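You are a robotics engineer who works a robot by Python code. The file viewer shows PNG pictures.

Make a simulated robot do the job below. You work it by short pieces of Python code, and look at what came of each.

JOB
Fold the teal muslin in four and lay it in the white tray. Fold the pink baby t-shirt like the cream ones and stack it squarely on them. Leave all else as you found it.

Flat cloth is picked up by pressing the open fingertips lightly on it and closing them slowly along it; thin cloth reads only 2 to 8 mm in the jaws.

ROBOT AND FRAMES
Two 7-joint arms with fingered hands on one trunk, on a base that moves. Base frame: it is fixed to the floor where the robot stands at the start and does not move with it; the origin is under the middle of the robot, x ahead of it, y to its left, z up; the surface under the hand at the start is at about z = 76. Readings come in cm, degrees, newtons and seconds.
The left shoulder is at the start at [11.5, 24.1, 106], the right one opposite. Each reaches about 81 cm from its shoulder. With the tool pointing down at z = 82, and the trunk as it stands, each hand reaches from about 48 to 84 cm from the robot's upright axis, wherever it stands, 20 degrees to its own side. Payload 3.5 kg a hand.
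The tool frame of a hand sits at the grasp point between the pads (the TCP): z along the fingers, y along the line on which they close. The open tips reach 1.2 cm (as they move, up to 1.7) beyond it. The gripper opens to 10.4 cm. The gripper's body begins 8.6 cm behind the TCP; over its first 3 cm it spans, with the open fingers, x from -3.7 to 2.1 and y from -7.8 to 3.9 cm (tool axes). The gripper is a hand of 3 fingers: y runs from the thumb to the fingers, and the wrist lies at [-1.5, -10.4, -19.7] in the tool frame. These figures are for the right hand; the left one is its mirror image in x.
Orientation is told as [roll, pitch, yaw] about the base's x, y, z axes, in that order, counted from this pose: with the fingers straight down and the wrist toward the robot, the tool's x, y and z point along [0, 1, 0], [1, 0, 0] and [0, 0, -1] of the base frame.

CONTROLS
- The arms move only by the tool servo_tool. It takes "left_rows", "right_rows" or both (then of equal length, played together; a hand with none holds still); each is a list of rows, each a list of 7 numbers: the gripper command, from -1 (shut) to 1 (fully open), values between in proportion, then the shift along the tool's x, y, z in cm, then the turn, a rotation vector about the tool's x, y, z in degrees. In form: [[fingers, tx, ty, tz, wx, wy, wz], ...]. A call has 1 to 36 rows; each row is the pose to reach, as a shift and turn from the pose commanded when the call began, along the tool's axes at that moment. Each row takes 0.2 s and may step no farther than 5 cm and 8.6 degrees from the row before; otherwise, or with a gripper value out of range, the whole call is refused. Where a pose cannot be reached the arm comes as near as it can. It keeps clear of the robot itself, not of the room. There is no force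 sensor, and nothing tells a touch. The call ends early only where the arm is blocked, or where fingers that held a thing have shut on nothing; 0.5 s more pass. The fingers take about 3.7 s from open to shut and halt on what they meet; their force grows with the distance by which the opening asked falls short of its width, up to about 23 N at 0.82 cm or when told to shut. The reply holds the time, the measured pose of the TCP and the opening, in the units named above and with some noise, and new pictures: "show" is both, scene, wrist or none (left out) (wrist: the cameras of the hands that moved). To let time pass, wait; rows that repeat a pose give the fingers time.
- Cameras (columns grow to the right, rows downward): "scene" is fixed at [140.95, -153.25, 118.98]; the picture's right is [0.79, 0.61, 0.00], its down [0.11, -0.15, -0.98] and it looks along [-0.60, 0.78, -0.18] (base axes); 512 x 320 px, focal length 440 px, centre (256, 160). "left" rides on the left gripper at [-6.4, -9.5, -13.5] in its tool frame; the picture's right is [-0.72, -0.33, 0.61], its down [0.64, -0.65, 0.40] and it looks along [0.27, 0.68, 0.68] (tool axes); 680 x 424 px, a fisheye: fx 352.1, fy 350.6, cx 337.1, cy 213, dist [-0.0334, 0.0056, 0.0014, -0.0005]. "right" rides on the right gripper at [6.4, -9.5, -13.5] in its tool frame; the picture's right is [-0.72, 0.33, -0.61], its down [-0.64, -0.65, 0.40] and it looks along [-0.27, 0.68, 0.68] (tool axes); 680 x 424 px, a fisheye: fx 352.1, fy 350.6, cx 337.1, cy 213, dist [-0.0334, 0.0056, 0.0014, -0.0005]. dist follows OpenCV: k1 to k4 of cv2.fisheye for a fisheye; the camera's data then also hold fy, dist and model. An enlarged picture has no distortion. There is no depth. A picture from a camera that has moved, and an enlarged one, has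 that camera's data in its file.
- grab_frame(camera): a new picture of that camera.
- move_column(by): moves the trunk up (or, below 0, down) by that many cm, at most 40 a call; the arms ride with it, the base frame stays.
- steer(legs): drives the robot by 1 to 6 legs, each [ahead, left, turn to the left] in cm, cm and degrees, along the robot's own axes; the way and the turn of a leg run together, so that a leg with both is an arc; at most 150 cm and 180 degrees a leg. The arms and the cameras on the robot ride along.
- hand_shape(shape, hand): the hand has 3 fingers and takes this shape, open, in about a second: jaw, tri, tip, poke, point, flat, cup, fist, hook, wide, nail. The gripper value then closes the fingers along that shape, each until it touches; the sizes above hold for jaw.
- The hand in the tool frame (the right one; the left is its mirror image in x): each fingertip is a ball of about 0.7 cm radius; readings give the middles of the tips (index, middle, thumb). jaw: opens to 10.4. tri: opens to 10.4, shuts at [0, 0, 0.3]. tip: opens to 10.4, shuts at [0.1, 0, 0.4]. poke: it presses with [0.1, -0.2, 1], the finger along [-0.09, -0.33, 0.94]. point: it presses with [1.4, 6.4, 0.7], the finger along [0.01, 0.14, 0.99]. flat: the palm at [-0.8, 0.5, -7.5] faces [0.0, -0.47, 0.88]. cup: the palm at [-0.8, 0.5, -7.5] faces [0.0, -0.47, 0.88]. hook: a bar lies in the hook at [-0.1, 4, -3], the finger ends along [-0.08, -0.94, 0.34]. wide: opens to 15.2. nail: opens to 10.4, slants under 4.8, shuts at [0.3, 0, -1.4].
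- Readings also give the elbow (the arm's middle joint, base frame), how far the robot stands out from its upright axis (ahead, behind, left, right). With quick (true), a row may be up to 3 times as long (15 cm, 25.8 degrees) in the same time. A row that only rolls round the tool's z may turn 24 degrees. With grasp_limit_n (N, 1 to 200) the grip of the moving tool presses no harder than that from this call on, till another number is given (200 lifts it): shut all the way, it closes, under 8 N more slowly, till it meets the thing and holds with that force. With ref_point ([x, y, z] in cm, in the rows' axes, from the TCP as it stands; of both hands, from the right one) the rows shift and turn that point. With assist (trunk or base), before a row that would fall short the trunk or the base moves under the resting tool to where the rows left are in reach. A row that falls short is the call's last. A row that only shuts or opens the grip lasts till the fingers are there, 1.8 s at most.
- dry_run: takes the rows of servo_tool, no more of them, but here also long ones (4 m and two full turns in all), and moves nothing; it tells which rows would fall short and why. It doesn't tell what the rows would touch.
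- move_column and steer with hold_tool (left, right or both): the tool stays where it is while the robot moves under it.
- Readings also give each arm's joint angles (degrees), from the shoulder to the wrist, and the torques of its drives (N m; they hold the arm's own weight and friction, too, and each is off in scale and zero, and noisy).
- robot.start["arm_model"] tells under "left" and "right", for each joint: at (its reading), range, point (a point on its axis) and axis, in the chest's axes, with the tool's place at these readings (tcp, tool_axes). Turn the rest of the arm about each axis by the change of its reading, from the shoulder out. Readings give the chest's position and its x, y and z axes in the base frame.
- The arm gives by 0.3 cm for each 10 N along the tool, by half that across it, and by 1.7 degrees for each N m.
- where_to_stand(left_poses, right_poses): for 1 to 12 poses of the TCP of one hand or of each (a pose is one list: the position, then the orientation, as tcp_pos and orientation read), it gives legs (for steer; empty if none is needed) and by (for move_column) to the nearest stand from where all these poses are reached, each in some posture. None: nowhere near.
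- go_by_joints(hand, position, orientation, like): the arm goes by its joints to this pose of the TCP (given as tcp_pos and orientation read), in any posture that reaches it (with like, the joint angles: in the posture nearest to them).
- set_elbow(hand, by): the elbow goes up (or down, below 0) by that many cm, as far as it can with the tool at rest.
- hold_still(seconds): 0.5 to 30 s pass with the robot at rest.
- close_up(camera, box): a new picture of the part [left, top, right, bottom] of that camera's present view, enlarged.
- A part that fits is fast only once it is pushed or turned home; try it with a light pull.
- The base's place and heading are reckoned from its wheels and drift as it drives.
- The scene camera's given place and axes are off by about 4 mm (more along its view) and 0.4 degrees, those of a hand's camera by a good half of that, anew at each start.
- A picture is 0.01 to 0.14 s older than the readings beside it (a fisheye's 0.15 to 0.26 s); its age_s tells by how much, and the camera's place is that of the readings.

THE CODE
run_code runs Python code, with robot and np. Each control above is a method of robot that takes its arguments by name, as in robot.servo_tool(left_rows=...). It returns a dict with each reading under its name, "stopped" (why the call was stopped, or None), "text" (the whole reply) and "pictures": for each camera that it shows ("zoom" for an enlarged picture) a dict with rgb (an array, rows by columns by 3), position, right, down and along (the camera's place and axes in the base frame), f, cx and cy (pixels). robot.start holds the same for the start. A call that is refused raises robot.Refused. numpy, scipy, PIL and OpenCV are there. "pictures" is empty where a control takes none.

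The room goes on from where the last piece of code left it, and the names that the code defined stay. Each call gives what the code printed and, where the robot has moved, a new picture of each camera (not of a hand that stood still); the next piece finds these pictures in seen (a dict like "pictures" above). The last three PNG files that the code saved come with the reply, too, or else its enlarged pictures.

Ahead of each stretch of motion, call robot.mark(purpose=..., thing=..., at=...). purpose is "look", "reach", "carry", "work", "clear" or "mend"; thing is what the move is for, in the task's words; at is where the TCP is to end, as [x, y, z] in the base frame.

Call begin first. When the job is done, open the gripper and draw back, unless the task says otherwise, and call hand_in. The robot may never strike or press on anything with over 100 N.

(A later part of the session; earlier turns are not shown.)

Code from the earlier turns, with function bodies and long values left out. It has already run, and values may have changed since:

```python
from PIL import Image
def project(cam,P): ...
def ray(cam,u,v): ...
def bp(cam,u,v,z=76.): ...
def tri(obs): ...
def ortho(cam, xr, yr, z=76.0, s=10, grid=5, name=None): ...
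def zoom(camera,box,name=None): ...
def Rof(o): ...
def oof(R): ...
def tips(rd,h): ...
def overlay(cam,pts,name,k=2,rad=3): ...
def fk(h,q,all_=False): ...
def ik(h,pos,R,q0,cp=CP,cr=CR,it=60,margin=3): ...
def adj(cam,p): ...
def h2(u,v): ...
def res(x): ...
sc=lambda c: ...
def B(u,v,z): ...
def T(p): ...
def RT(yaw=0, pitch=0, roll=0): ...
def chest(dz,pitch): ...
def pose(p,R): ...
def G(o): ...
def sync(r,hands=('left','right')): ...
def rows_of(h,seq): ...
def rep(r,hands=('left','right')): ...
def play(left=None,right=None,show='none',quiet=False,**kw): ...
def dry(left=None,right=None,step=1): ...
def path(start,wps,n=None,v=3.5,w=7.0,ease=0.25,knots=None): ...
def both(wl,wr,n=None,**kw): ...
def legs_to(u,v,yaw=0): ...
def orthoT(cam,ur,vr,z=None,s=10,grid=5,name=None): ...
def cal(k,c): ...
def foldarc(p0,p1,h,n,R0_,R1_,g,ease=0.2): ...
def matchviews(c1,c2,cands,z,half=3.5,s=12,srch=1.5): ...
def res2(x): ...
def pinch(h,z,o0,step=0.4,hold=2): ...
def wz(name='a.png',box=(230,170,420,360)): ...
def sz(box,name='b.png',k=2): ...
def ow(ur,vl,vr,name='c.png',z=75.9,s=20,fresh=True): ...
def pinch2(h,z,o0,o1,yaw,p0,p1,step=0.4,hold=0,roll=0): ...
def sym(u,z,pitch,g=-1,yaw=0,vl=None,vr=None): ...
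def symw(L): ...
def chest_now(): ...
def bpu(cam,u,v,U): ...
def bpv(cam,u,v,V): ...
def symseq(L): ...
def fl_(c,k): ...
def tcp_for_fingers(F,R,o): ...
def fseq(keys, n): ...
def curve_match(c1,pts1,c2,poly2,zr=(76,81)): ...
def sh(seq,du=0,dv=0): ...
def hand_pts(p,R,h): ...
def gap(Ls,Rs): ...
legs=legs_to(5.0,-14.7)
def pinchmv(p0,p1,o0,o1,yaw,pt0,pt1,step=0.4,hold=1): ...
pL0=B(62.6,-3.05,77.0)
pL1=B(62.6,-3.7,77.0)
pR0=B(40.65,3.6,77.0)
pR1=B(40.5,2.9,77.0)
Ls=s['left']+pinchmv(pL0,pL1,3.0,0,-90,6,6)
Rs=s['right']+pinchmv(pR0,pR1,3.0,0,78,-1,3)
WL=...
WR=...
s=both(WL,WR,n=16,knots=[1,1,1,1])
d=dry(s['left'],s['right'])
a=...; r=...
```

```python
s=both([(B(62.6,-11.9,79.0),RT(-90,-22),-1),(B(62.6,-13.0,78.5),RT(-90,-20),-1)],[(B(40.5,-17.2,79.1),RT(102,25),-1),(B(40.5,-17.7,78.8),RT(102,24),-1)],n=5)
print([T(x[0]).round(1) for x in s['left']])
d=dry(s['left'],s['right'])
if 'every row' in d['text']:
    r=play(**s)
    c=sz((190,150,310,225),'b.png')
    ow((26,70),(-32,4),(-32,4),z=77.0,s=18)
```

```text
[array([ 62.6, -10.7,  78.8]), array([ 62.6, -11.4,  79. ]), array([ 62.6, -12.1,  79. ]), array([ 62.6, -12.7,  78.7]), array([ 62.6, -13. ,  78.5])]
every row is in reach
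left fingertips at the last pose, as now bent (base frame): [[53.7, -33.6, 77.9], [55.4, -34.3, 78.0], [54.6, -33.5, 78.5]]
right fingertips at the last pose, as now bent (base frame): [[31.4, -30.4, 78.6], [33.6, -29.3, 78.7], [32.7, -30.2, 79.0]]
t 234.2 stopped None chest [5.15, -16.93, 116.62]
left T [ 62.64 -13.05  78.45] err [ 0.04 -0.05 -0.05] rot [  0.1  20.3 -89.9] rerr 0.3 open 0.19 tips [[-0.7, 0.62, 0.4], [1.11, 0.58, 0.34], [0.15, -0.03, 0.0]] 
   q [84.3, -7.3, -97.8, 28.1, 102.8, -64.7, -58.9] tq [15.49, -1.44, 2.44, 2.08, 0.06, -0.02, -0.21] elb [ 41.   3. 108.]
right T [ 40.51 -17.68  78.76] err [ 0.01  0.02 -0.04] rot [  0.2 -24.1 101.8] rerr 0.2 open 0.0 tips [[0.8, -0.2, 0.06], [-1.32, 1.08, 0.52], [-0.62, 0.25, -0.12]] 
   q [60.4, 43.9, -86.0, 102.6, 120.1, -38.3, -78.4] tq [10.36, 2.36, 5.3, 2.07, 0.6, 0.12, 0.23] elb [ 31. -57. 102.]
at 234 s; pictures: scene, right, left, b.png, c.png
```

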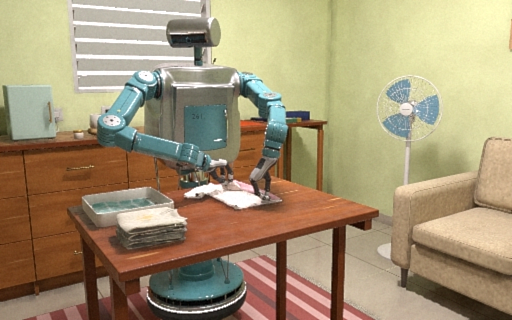

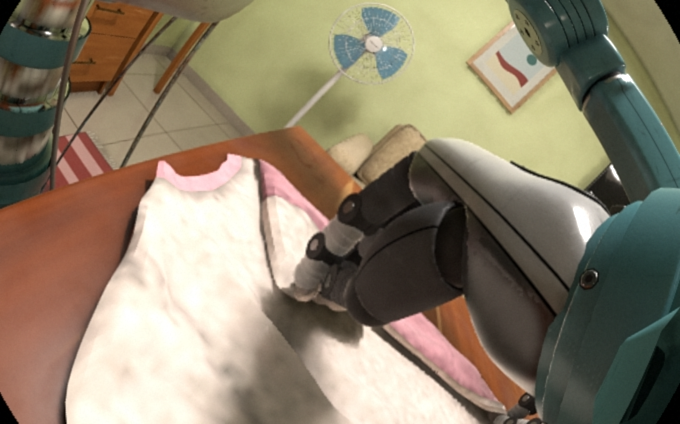

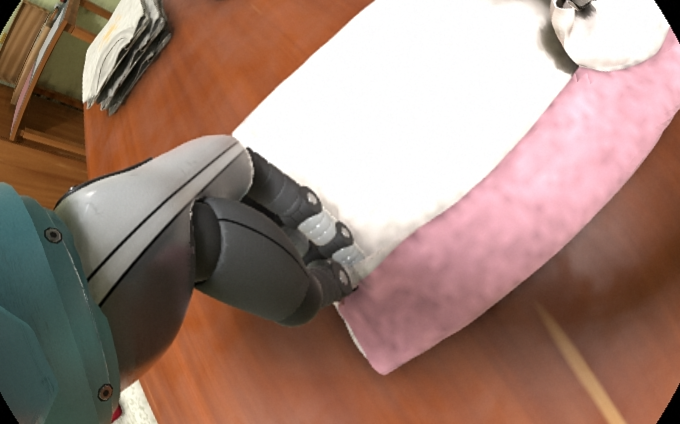

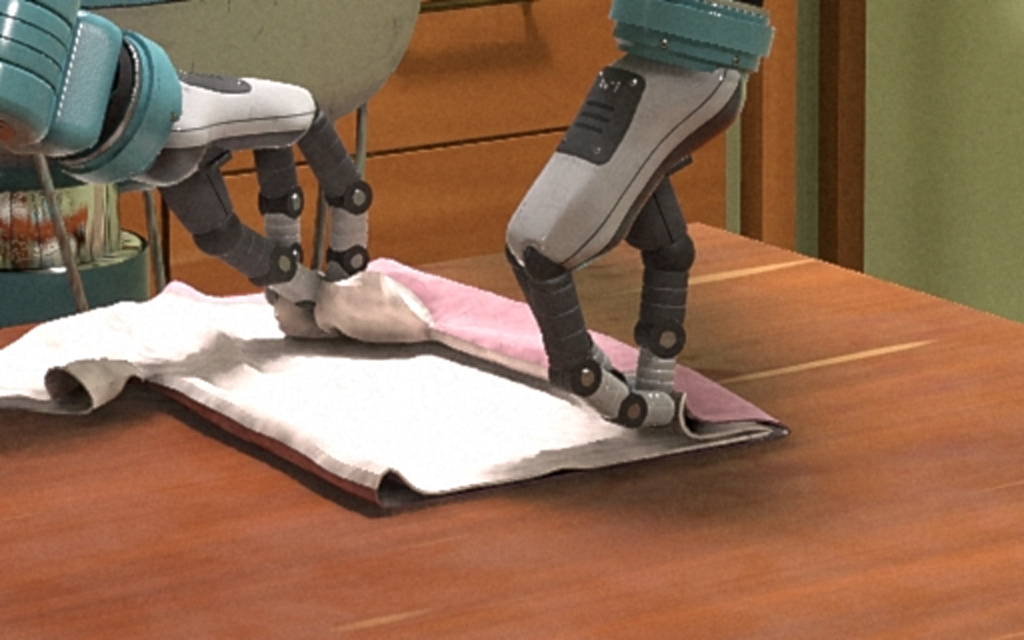

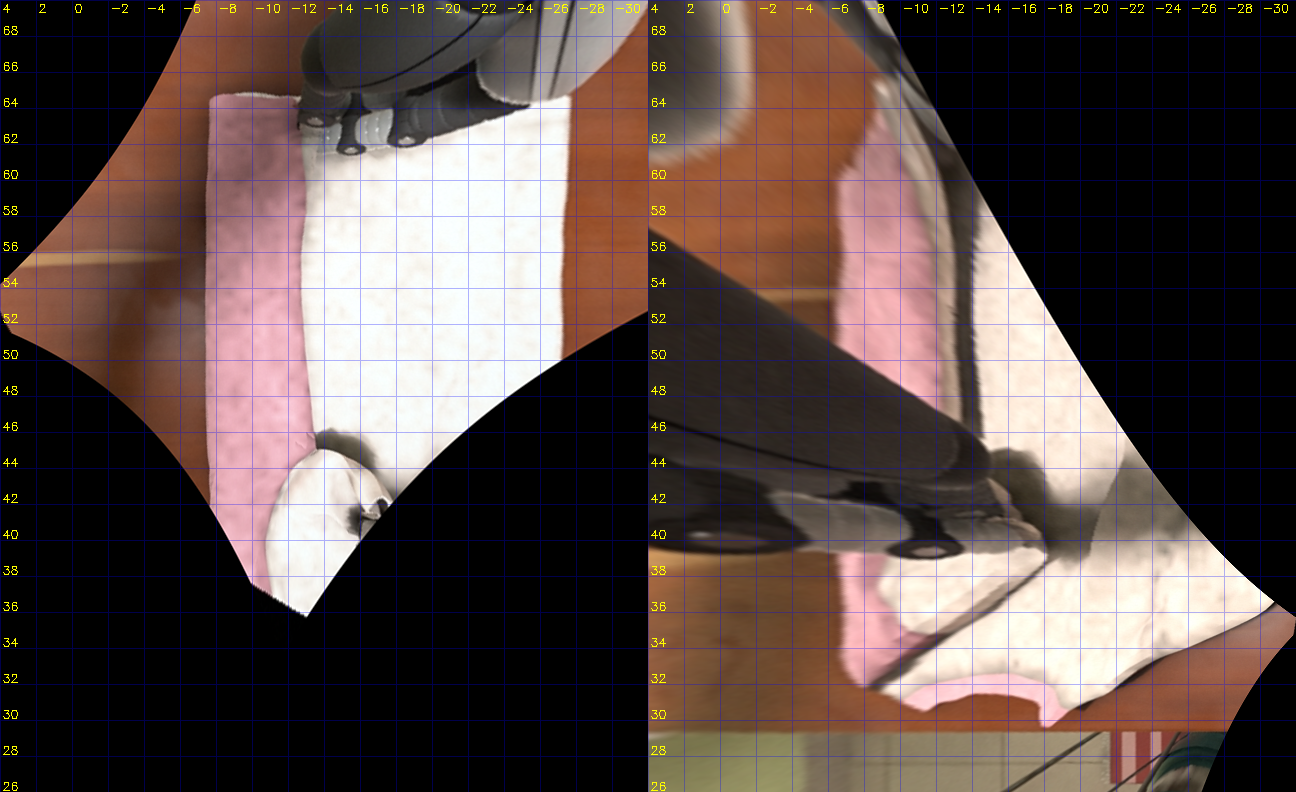

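```python
Ls=[(B(62.6,-13.4,78.4),RT(-90,-17),G(1.0)),(B(62.6,-13.8,78.3),RT(-90,-13),G(1.9)),(B(62.6,-14.2,78.3),RT(-90,-10),G(2.8)),(B(62.6,-14.3,78.9),RT(-90,-8),G(3.0)),(B(62.4,-14.4,80.2),RT(-90,-6),G(3.0)),(B(62,-14.5,81.8),RT(-90,-4),G(3.0)),(B(61.6,-14.6,83.0),RT(-90,-2),G(3.0))]
Rs=[(B(40.5,-17.9,78.8),RT(102,22),G(1.0)),(B(40.5,-18.3,78.8),RT(102,19),G(2.0)),(B(40.5,-18.8,78.9),RT(102,16),G(3.0)),(B(40.5,-19.3,79.5),RT(101,13),G(3.4)),(B(40.6,-19.8,80.8),RT(100,10),G(3.4)),(B(40.8,-20.6,82.4),RT(98,7),G(3.4)),(B(41,-21.4,83.6),RT(96,5),G(3.4))]
d=dry(Ls,Rs)
if 'every row' in d['text']:
    robot.mark(purpose='clear',thing='pink baby t-shirt (left flap)',at=list(Ls[-1][0]))
    r=play(left=Ls,right=Rs)
    c=sz((175,150,305,230),'b.png')
    ow((26,70),(-38,2),(-38,2),z=77.0,s=17)
```

```text
every row is in reach
left fingertips at the last pose, as now bent (base frame): [[52.2, -34.9, 82.6], [53.9, -35.5, 82.7], [53.1, -34.6, 83.0]]
right fingertips at the last pose, as now bent (base frame): [[30.5, -34.0, 83.5], [32.9, -33.2, 83.1], [32.0, -33.9, 83.7]]
t 236.1 stopped None chest [5.17, -16.92, 116.61]
left T [ 61.64 -14.63  82.98] err [ 0.04 -0.03 -0.02] rot [  0.1   2.  -89.9] rerr 0.1 open 3.1 tips [[-0.62, 2.19, 0.33], [1.03, 2.17, 0.46], [0.0, -2.27, 0.3]] 
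   q [83.8, 9.2, -88.1, 53.1, 107.1, -57.9, -56.6] tq [14.97, -0.29, 4.7, 3.33, 0.26, 0.15, -0.14] elb [ 42.  12. 108.]
right T [ 41.09 -21.38  83.6 ] err [0.09 0.02 0.  ] rot [ 0.1 -5.3 95.8] rerr 0.4 open 3.5 tips [[0.6, 2.39, 0.38], [-1.16, 2.41, 0.37], [0.0, -2.46, 0.34]] 
   q [84.0, 48.0, -100.7, 119.0, 92.9, -38.1, -34.3] tq [10.04, 0.38, 5.83, 0.79, 0.41, 0.5, 0.16] elb [ 34. -59. 110.]
at 236 s; pictures: scene, right, left, b.png, c.png
```

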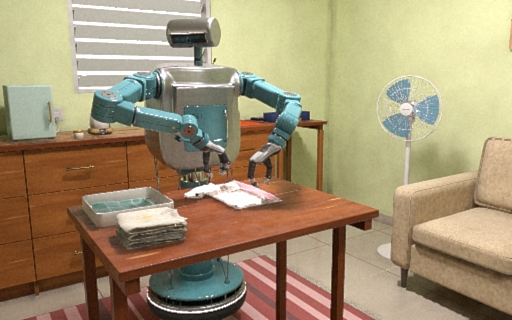

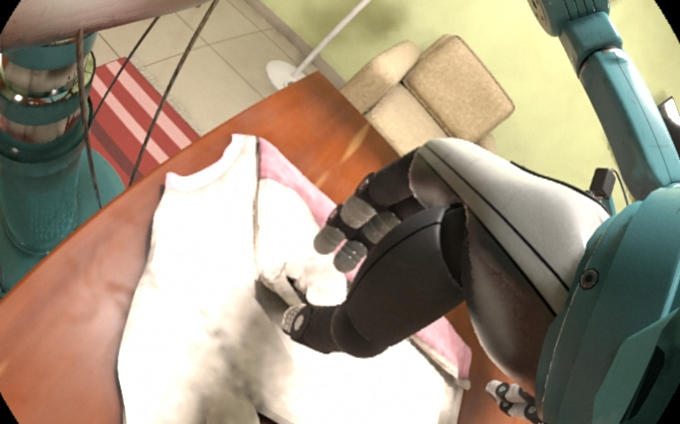

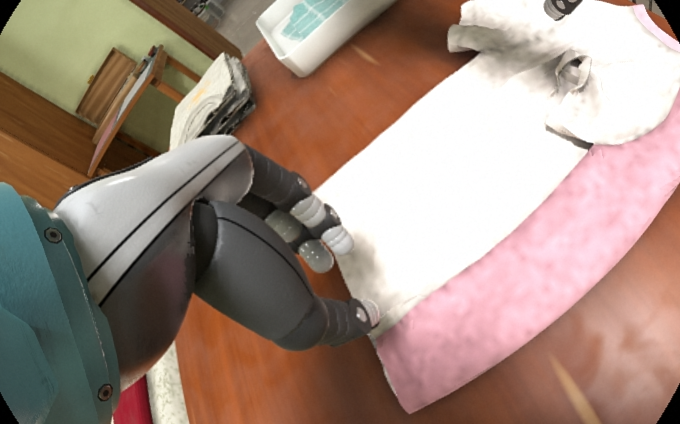

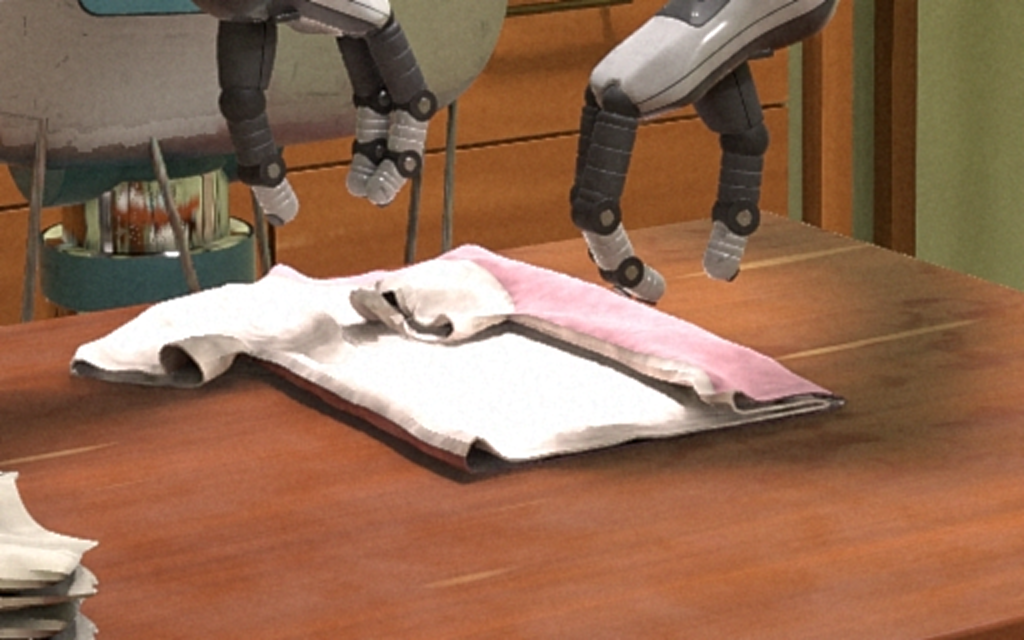

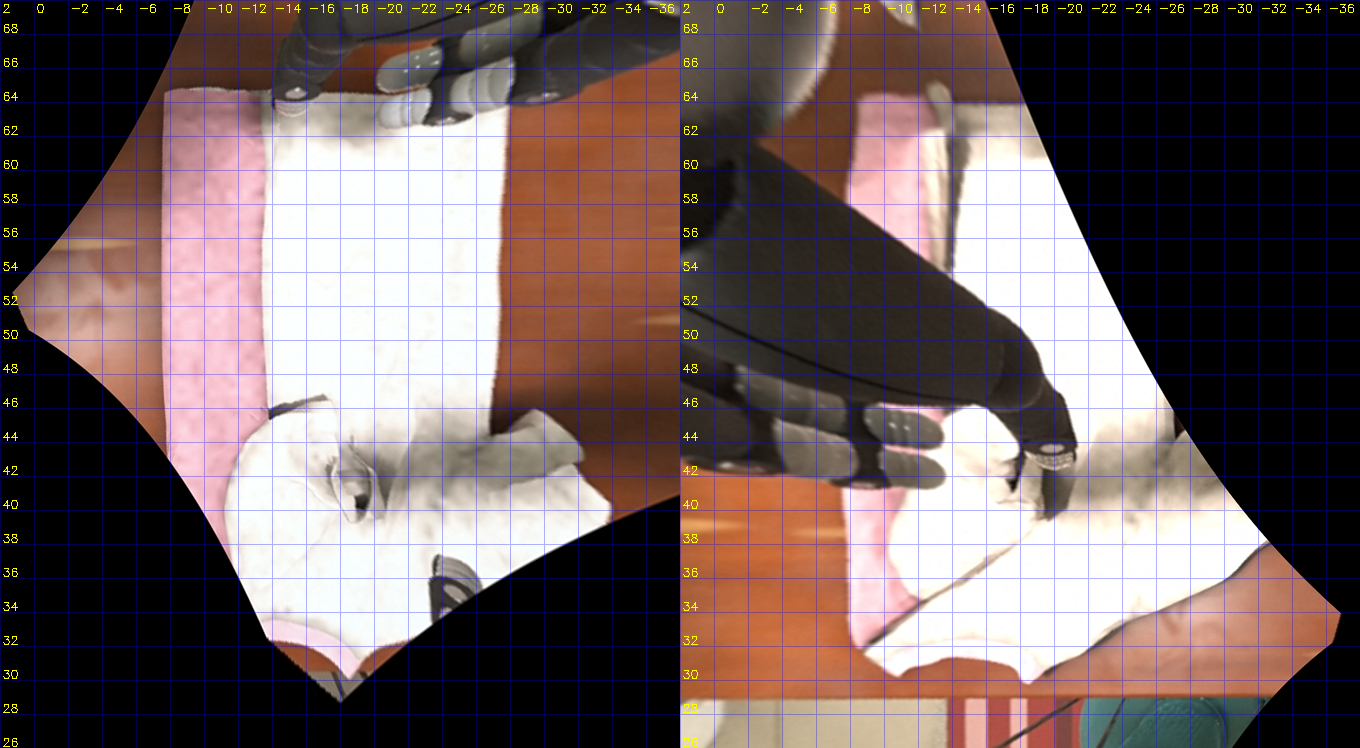

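```python
WL=[(B(52,-14.0,85.2),RT(-88,0),G(3.0)),(B(42.5,-21,85.5),RT(-80,0),G(3.0)),(B(40.3,-31.5,82.8),RT(-73,-1),G(3.0))]
WR=[(B(50,-28.5,85.2),RT(92,3),G(3.2)),(B(59,-28.3,84.6),RT(90,5),G(3.0)),(B(62.4,-26.7,82.0),RT(90,6),G(3.0))]
s=both(WL,WR,n=15,knots=[1,1,0.9])
g_=gap(s['left'],s['right']); print(g_)
d=dry(s['left'],s['right'])
if 'every row' in d['text'] and g_.min()>8:
    robot.mark(purpose='reach',thing='pink baby t-shirt (right hem corner and cuff)',at=list(B(62.4,-26.7,77)))
    r=play(**s)
    c=sz((175,150,305,230),'b.png')
    cl2,cr2=ow((26,70),(-38,2),(-38,2),z=76.6,s=17)
    a,b=wz('a.png',(120,170,370,420))
```

```text
[20.3 18.6 15.9 12.9 10.4  8.8  8.6 10.9 14.3 17.  17.7 17.  16.5 16.2
 16.1]
every row is in reach
left fingertips at the last pose, as now bent (base frame): [[26.6, -45.5, 82.4], [28.3, -45.5, 82.4], [27.4, -41.0, 82.5]]
right fingertips at the last pose, as now bent (base frame): [[49.9, -43.8, 81.8], [51.5, -44.4, 81.8], [48.8, -48.6, 81.4]]
t 239.7 stopped None chest [5.16, -16.91, 116.62]
left T [ 40.35 -31.47  82.83] err [0.05 0.03 0.03] rot [ -0.2   1.2 -73.1] rerr 0.3 open 3.1 tips [[-0.62, 2.19, 0.33], [1.03, 2.17, 0.46], [0.0, -2.27, 0.3]] 
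   q [80.4, -1.9, -98.0, 95.6, 51.9, -53.4, 33.1] tq [11.0, -1.82, 5.8, 3.84, -0.44, 0.42, -0.06] elb [ 41.   6. 106.]
right T [ 62.47 -26.71  81.96] err [ 0.07 -0.01 -0.04] rot [-0.2 -6.  90.2] rerr 0.3 open 2.82 tips [[0.63, 2.16, 0.48], [-1.13, 2.22, 0.42], [-0.03, -2.38, 0.25]] 
   q [81.0, 29.1, -87.5, 57.7, 123.0, -59.5, -77.5] tq [15.33, 1.43, 5.04, 0.05, 0.59, 0.17, 0.24] elb [ 39. -50. 108.]
at 240 s; pictures: scene, right, left, b.png, c.png, a.png
```

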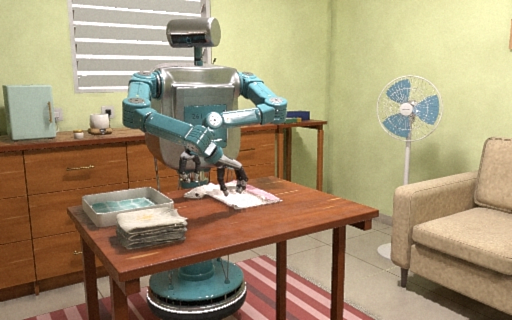

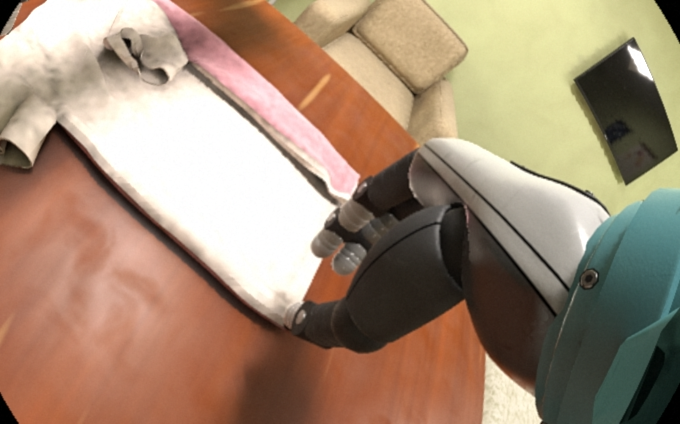

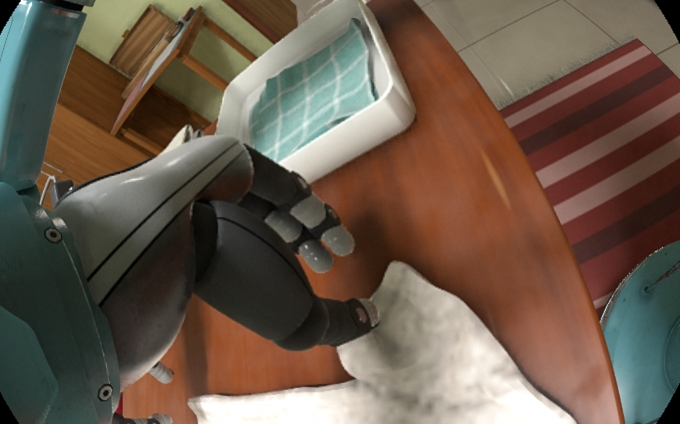

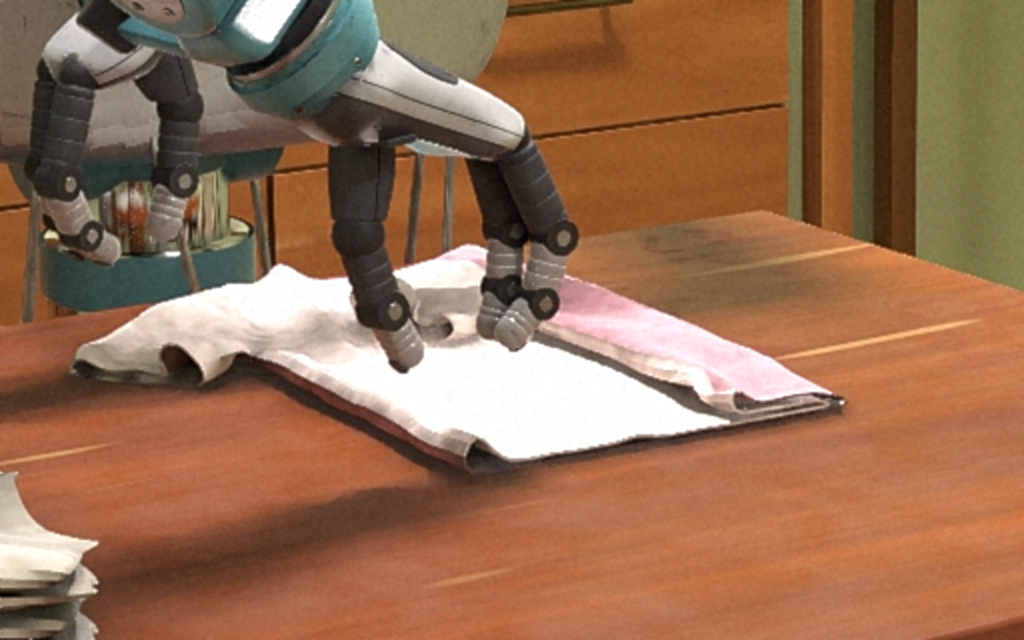

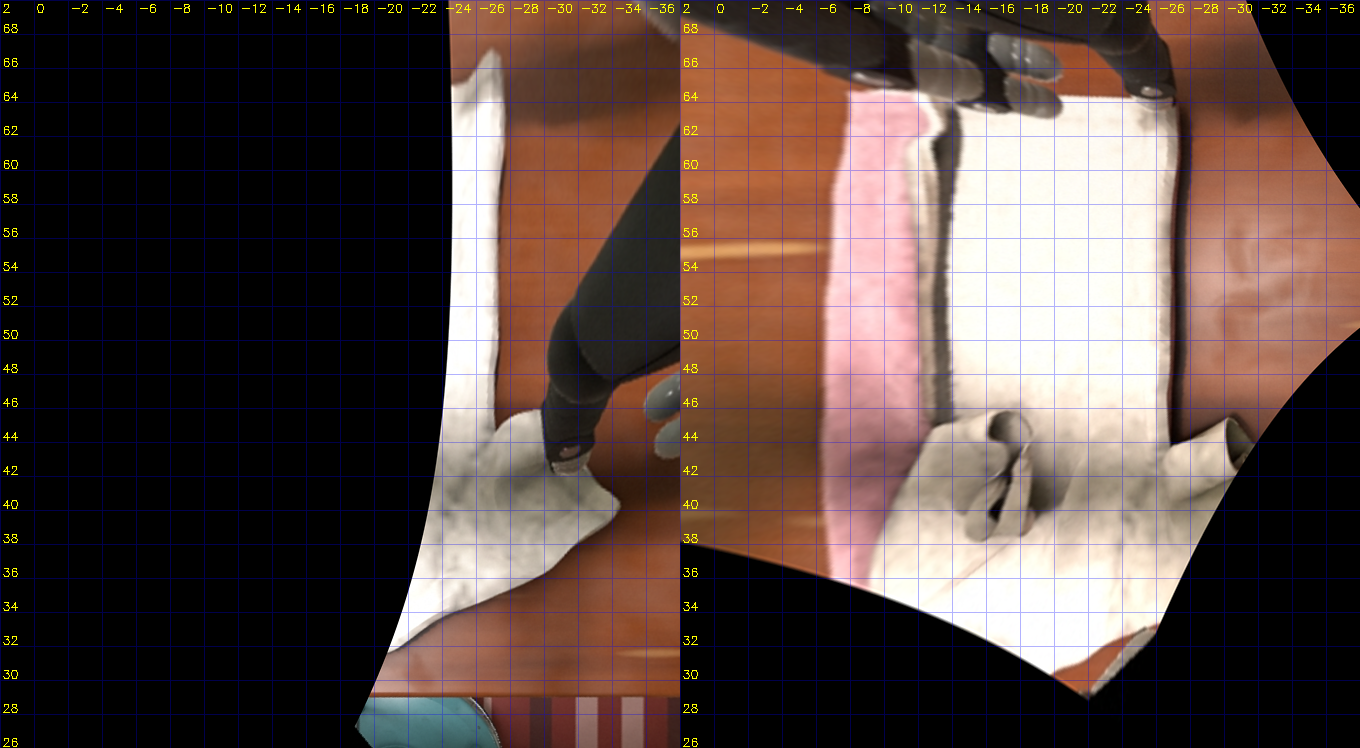

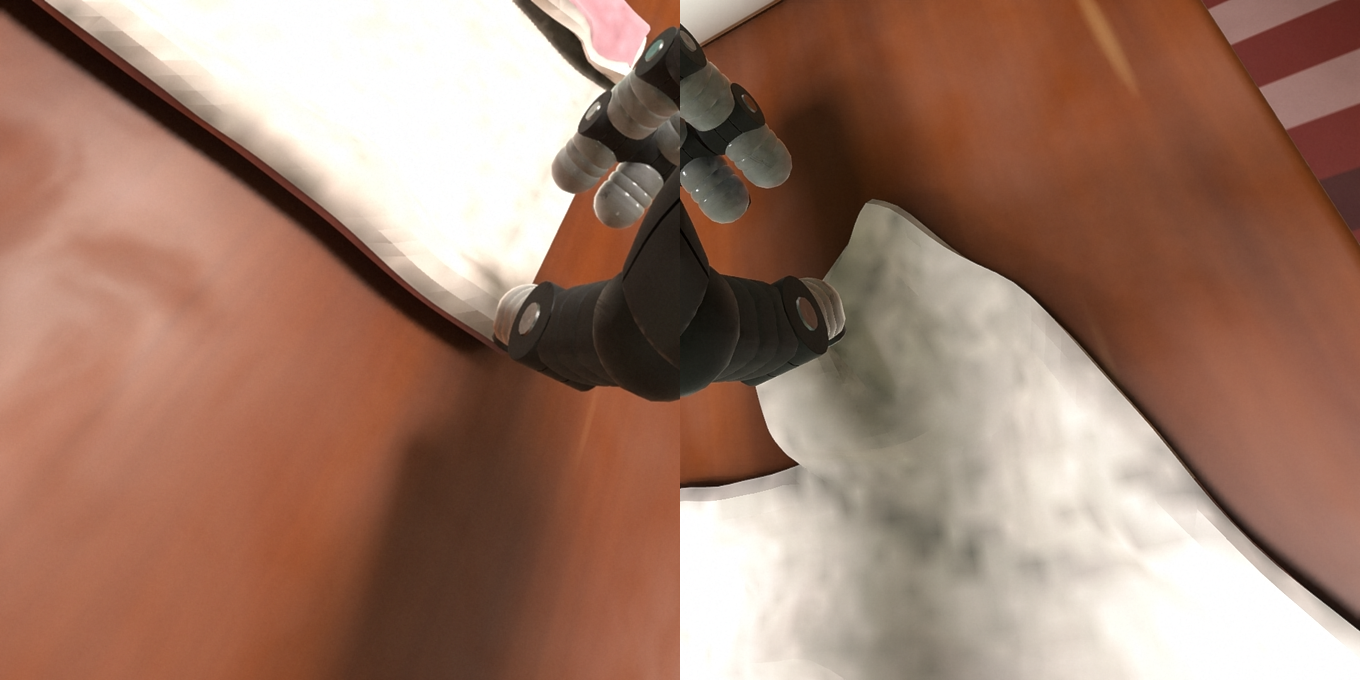

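```python
pR0=B(62.2,-26.65,77.0); pR1=B(62.2,-26.0,77.0)
pL0=B(40.7,-32.8,77.0); pL1=B(40.45,-32.15,77.0)
s=both([(pL0+[0,0,2.0],RT(-69,-1),G(3.0)),(pL0,RT(-69,-1),G(3.0))],[(pR0+[0,0,2.0],RT(90,6),G(3.0)),(pR0,RT(90,6),G(3.0))],n=6,knots=[1.2,1])
Ls=s['left']+pinchmv(pL0,pL1,3.0,0,-69,-1,3); Rs=s['right']+pinchmv(pR0,pR1,3.0,0,90,6,6)
d=dry(Ls,Rs)
if 'every row' in d['text']:
    r=play(left=Ls,right=Rs)
    a,b=wz('a.png',(220,170,420,370))
    c=sz((175,150,285,220),'b.png')
```

```text
every row is in reach
left fingertips at the last pose, as now bent (base frame): [[26.6, -46.2, 76.7], [28.3, -46.2, 76.7], [27.1, -41.7, 76.6]]
right fingertips at the last pose, as now bent (base frame): [[49.9, -43.2, 76.7], [51.5, -43.8, 76.8], [48.9, -47.7, 76.4]]
t 243.2 stopped None chest [5.13, -16.88, 116.59]
left T [ 40.43 -32.17  77.07] err [-0.02 -0.02  0.07] rot [ -0.1  -3.  -69. ] rerr 0.1 open 0.34 tips [[-0.75, 0.77, 0.31], [1.08, 0.39, 0.16], [-0.17, -0.15, 0.0]] 
   q [63.2, -0.5, -92.6, 91.2, 35.3, -52.8, 30.0] tq [9.84, -4.02, 4.82, 4.87, -0.16, 0.19, -0.08] elb [37.  7. 98.]
right T [ 62.21 -25.98  77.1 ] err [0.01 0.02 0.1 ] rot [ 0. -6. 90.] rerr 0.0 open 0.37 tips [[0.6, 0.58, 0.27], [-1.13, 0.65, 0.18], [-0.11, -0.32, -0.02]] 
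   q [75.8, 24.5, -86.5, 49.7, 123.0, -58.3, -83.3] tq [13.16, 1.27, 3.89, -0.36, 0.29, -0.06, 0.15] elb [ 39. -48. 105.]
at 244 s; pictures: scene, right, left, a.png, b.png
```

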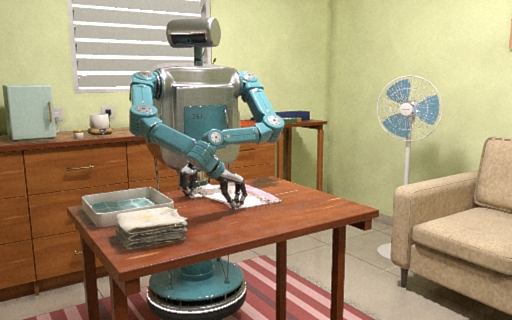

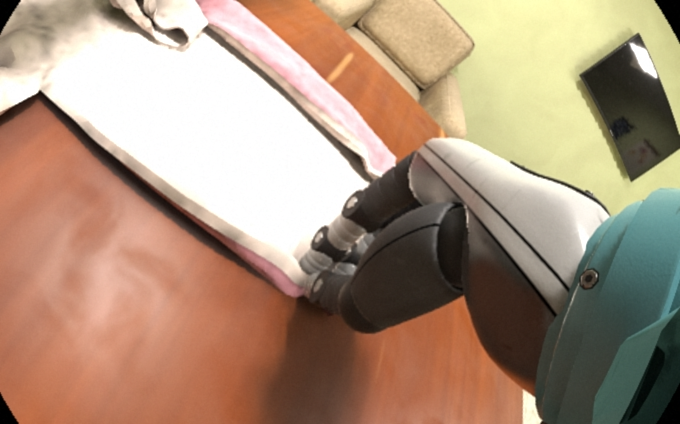

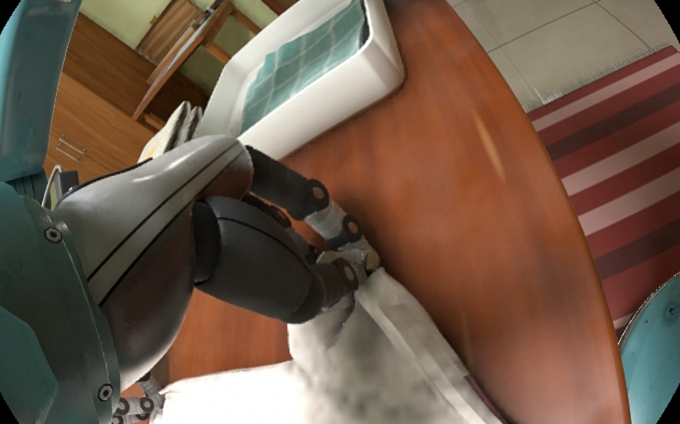

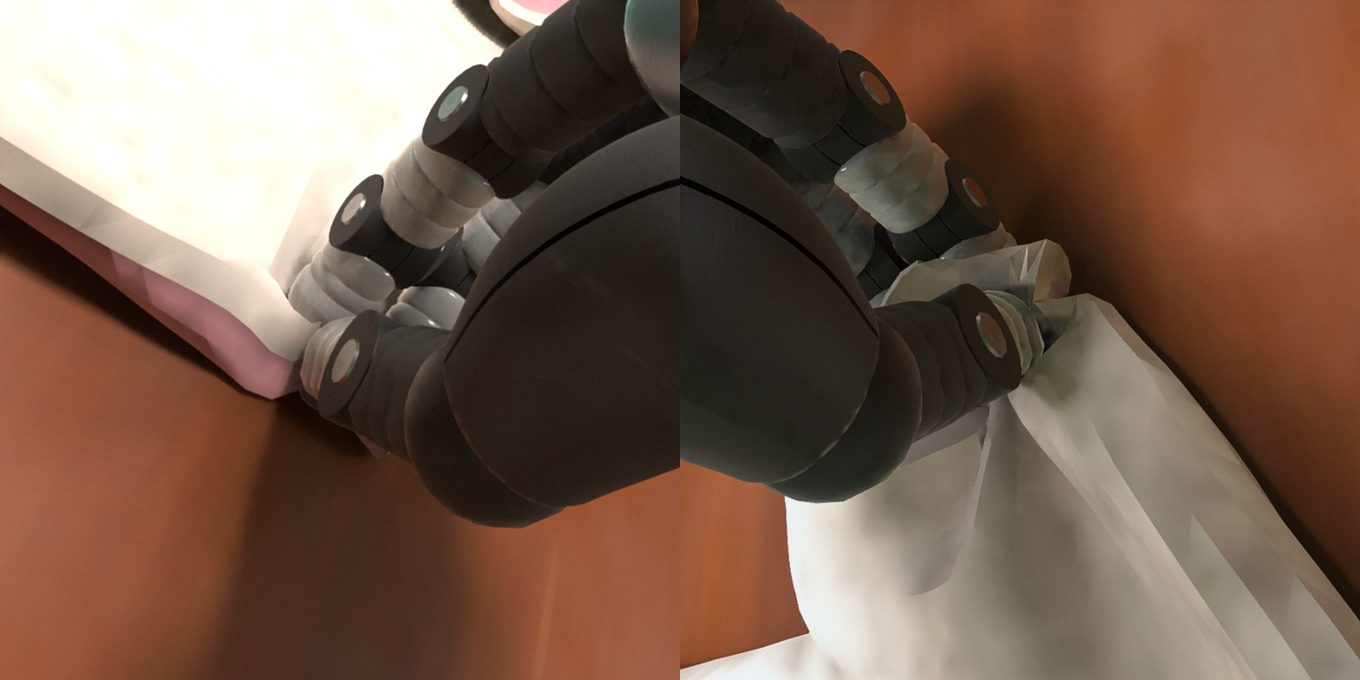

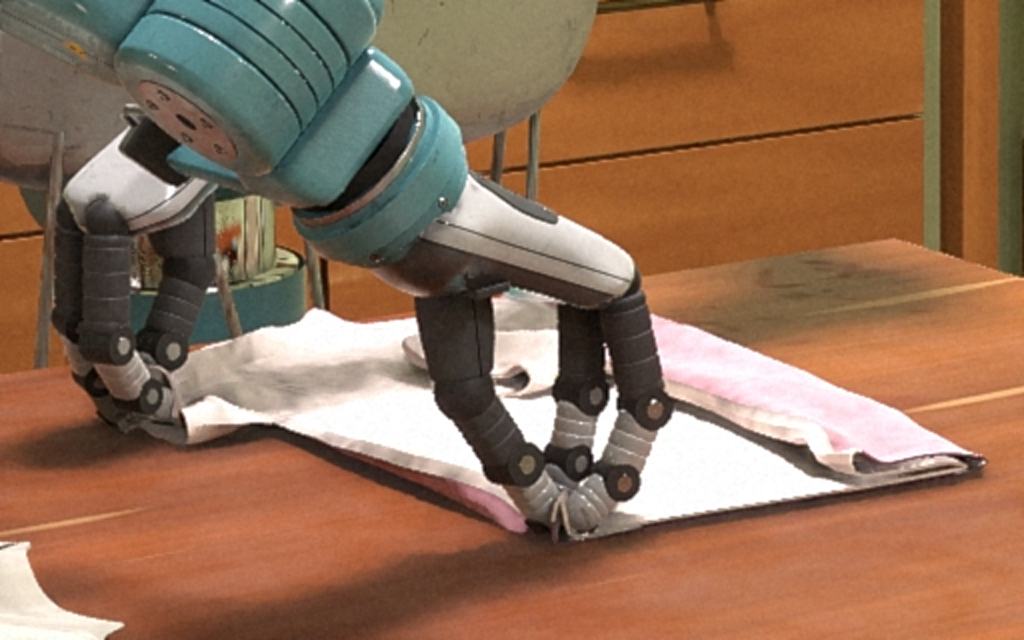

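```python
WR=[(B(62.2,-24.7,78.9),RT(90,2),-1),(B(62.2,-21.8,81.0),RT(90,-6),-1),(B(62.2,-18.8,80.4),RT(90,-12),-1),(B(62.2,-16.5,78.9),RT(90,-15),-1)]
WL=[(B(40.4,-27.7,81.6),RT(-77,6),-1),(B(40.4,-22.2,85.3),RT(-87,12),-1),(B(40.4,-17.2,83.0),RT(-97,19),-1),(B(40.4,-13.2,80.0),RT(-104,24),-1)]
s=both(WL,WR,n=16,knots=[1,1,1,1])
print(gap(s['left'],s['right']))
d=dry(s['left'],s['right'])
if 'every row' in d['text']:
    robot.mark(purpose='work',thing='pink baby t-shirt (fold the right side in)',at=list(WR[-1][0]))
    r=play(**s)
    a,b=wz('a.png',(200,150,440,390))
    c=sz((190,155,300,225),'b.png')
    ow((26,70),(-32,2),(-32,2),z=77.0,s=18)
```

```text
[15.8 15.8 15.9 15.9 16.1 16.4 16.6 16.8 17.2 17.6 18.1 18.5 18.9 19.1
 19.3 19.3]
every row is in reach
left fingertips at the last pose, as now bent (base frame): [[32.4, -26.3, 79.9], [34.5, -26.7, 80.0], [33.3, -26.0, 80.0]]
right fingertips at the last pose, as now bent (base frame): [[52.7, -36.2, 78.5], [54.2, -36.4, 78.4], [53.1, -37.1, 78.9]]
t 249.5 stopped None chest [5.18, -16.91, 116.57]
left T [ 40.44 -13.18  80.  ] err [0.04 0.02 0.  ] rot [  -0.4  -24.  -103.8] rerr 0.4 open 0.0 tips [[-0.79, 0.69, 0.33], [1.13, -0.02, 0.13], [-0.25, 0.05, -0.01]] 
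   q [61.3, 38.8, -84.3, 101.6, 116.0, -40.8, -73.0] tq [10.02, 1.7, 4.64, 5.2, 0.31, 0.15, -0.08] elb [ 32.  27. 101.]
right T [ 62.23 -16.5   78.89] err [ 0.03  0.   -0.01] rot [ 0.  15.  90.1] rerr 0.1 open 0.0 tips [[0.73, 0.34, 0.22], [-1.24, 0.57, 0.31], [-0.21, -0.37, 0.11]] 
   q [86.6, 3.9, -101.4, 44.5, 108.6, -58.7, -55.8] tq [15.75, -0.59, 4.25, -0.67, 0.34, 0.21, 0.18] elb [ 42. -37. 109.]
at 250 s; pictures: scene, right, left, a.png, b.png, c.png
```

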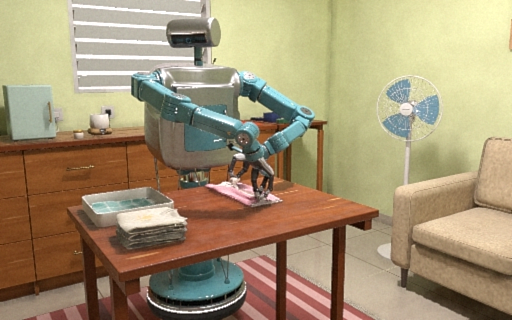

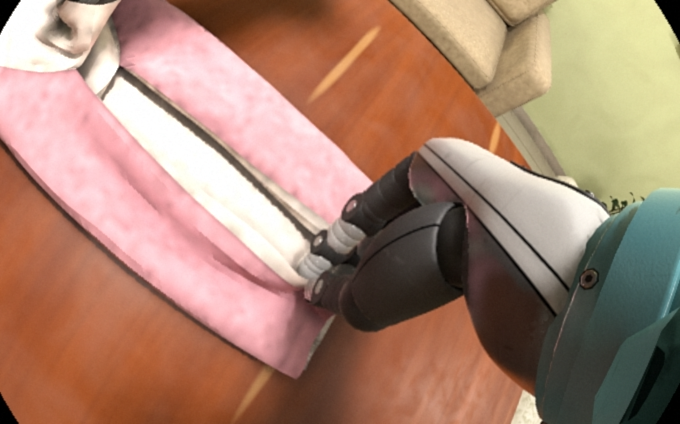

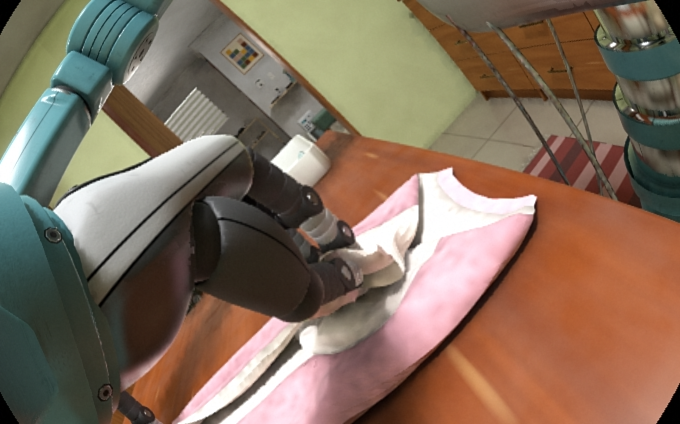

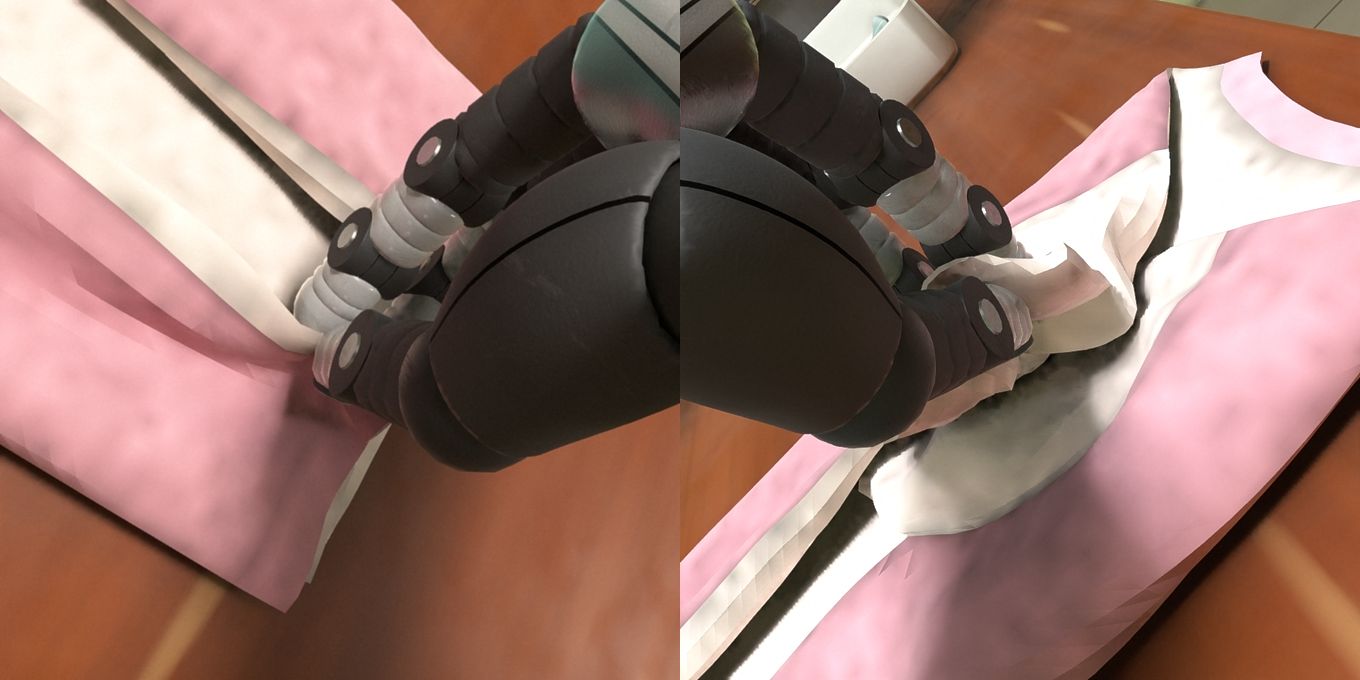

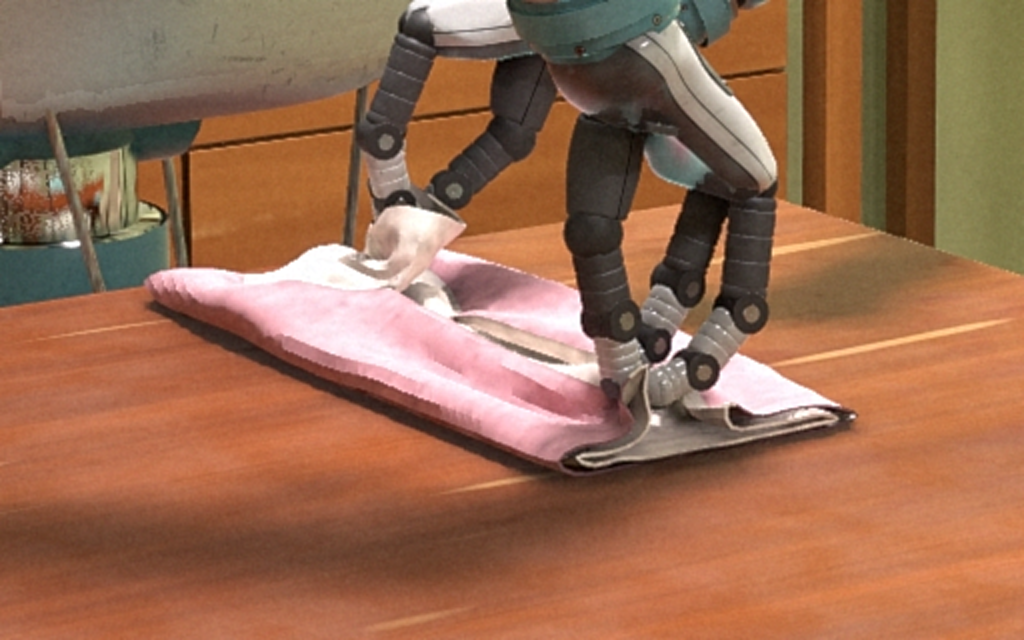

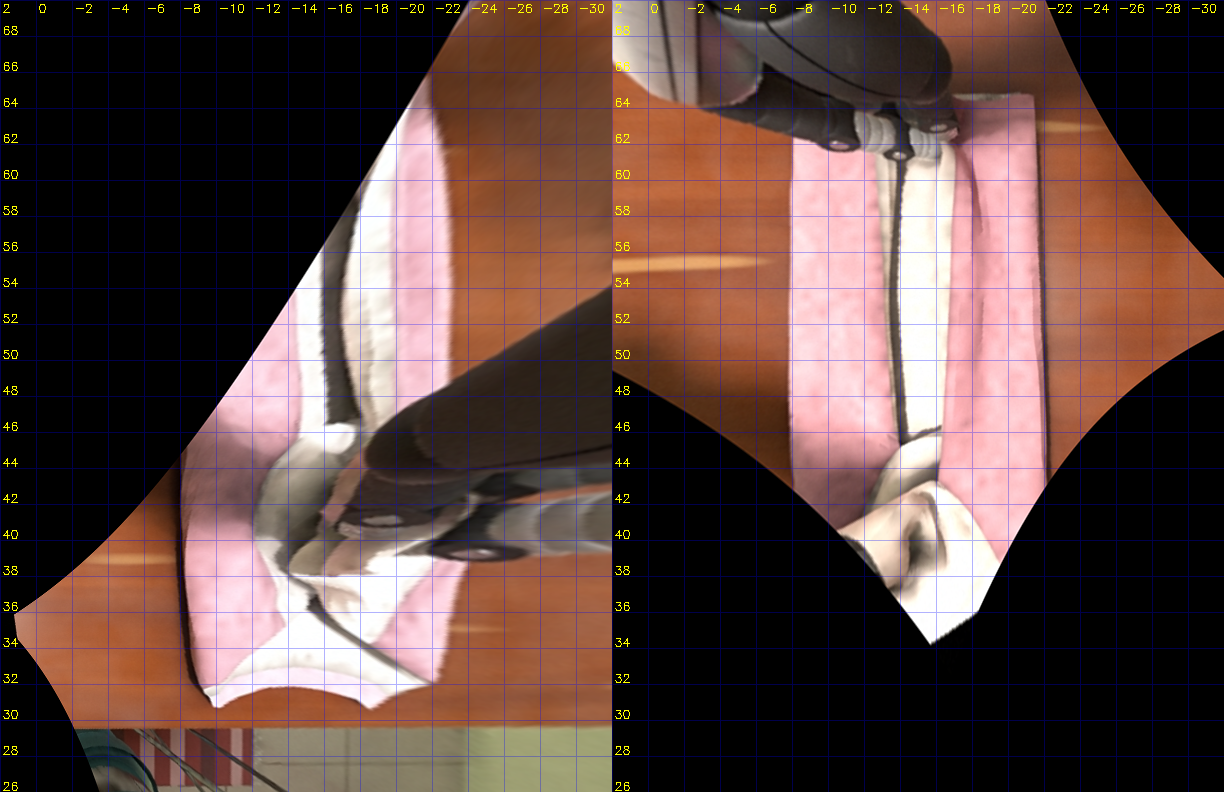

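```python
Rs=[(B(62.2,-16.9,78.6),RT(90,-15),-1),(B(62.2,-17.1,78.35),RT(90,-14),-1),(B(62.2,-16.7,78.35),RT(90,-12),G(1.0)),(B(62.2,-16.2,78.4),RT(90,-9),G(1.9)),(B(62.2,-15.7,78.6),RT(90,-6),G(2.7)),(B(62.2,-15.4,79.3),RT(90,-4),G(3.0)),(B(62,-15.4,80.6),RT(89,-3),G(3.0)),(B(61.4,-15.7,82.2),RT(87,-2),G(3.0)),(B(60.6,-16.2,83.4),RT(85,-1),G(3.0))]
Ls=[(B(40.4,-12.8,79.8),RT(-104,24),-1),(B(40.4,-12.6,79.7),RT(-104,23),-1),(B(40.4,-12.3,79.7),RT(-104,20),G(1.0)),(B(40.4,-11.7,79.8),RT(-104,16),G(2.0)),(B(40.4,-10.9,80.0),RT(-103,12),G(3.0)),(B(40.4,-10.0,80.5),RT(-102,9),G(3.3)),(B(40.5,-9.3,81.6),RT(-100,6),G(3.3)),(B(40.6,-8.9,83.0),RT(-97,4),G(3.3)),(B(40.7,-8.7,84.0),RT(-94,2),G(3.3))]
d=dry(Ls,Rs)
if 'every row' in d['text']:
    robot.mark(purpose='clear',thing='pink baby t-shirt (right flap)',at=list(Rs[-1][0]))
    r=play(left=Ls,right=Rs)
    c=sz((190,155,300,225),'b.png')
    cl3,cr3=ow((26,70),(-32,2),(-32,2),z=77.0,s=18)
```

```text
every row is in reach
left fingertips at the last pose, as now bent (base frame): [[34.3, -22.3, 83.6], [36.4, -22.4, 83.9], [35.2, -21.9, 84.0]]
right fingertips at the last pose, as now bent (base frame): [[51.0, -35.2, 83.1], [52.9, -35.7, 83.0], [51.6, -36.2, 83.3]]
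t 251.8 stopped None chest [5.18, -16.88, 116.64]
left T [40.77 -8.71 83.94] err [ 0.07 -0.01 -0.06] rot [ -0.1  -2.2 -93.9] rerr 0.2 open 2.94 tips [[-0.59, 2.44, 0.42], [1.11, 2.4, 0.39], [0.05, -2.39, 0.29]] 
   q [83.6, 42.8, -98.7, 119.6, 84.2, -41.9, -22.1] tq [10.86, 1.14, 5.52, 3.75, 0.16, 0.35, -0.19] elb [ 35.  29. 109.]
right T [ 60.63 -16.16  83.32] err [ 0.03  0.04 -0.08] rot [ 0.2  1.1 85. ] rerr 0.2 open 2.98 tips [[0.55, 2.19, 0.38], [-1.12, 2.2, 0.4], [-0.03, -2.24, 0.35]] 
   q [88.3, 18.8, -97.6, 66.5, 111.9, -48.6, -48.7] tq [14.93, -0.26, 5.84, -0.63, 0.51, 0.26, 0.14] elb [ 42. -45. 110.]
at 252 s; pictures: scene, right, left, b.png, c.png
```

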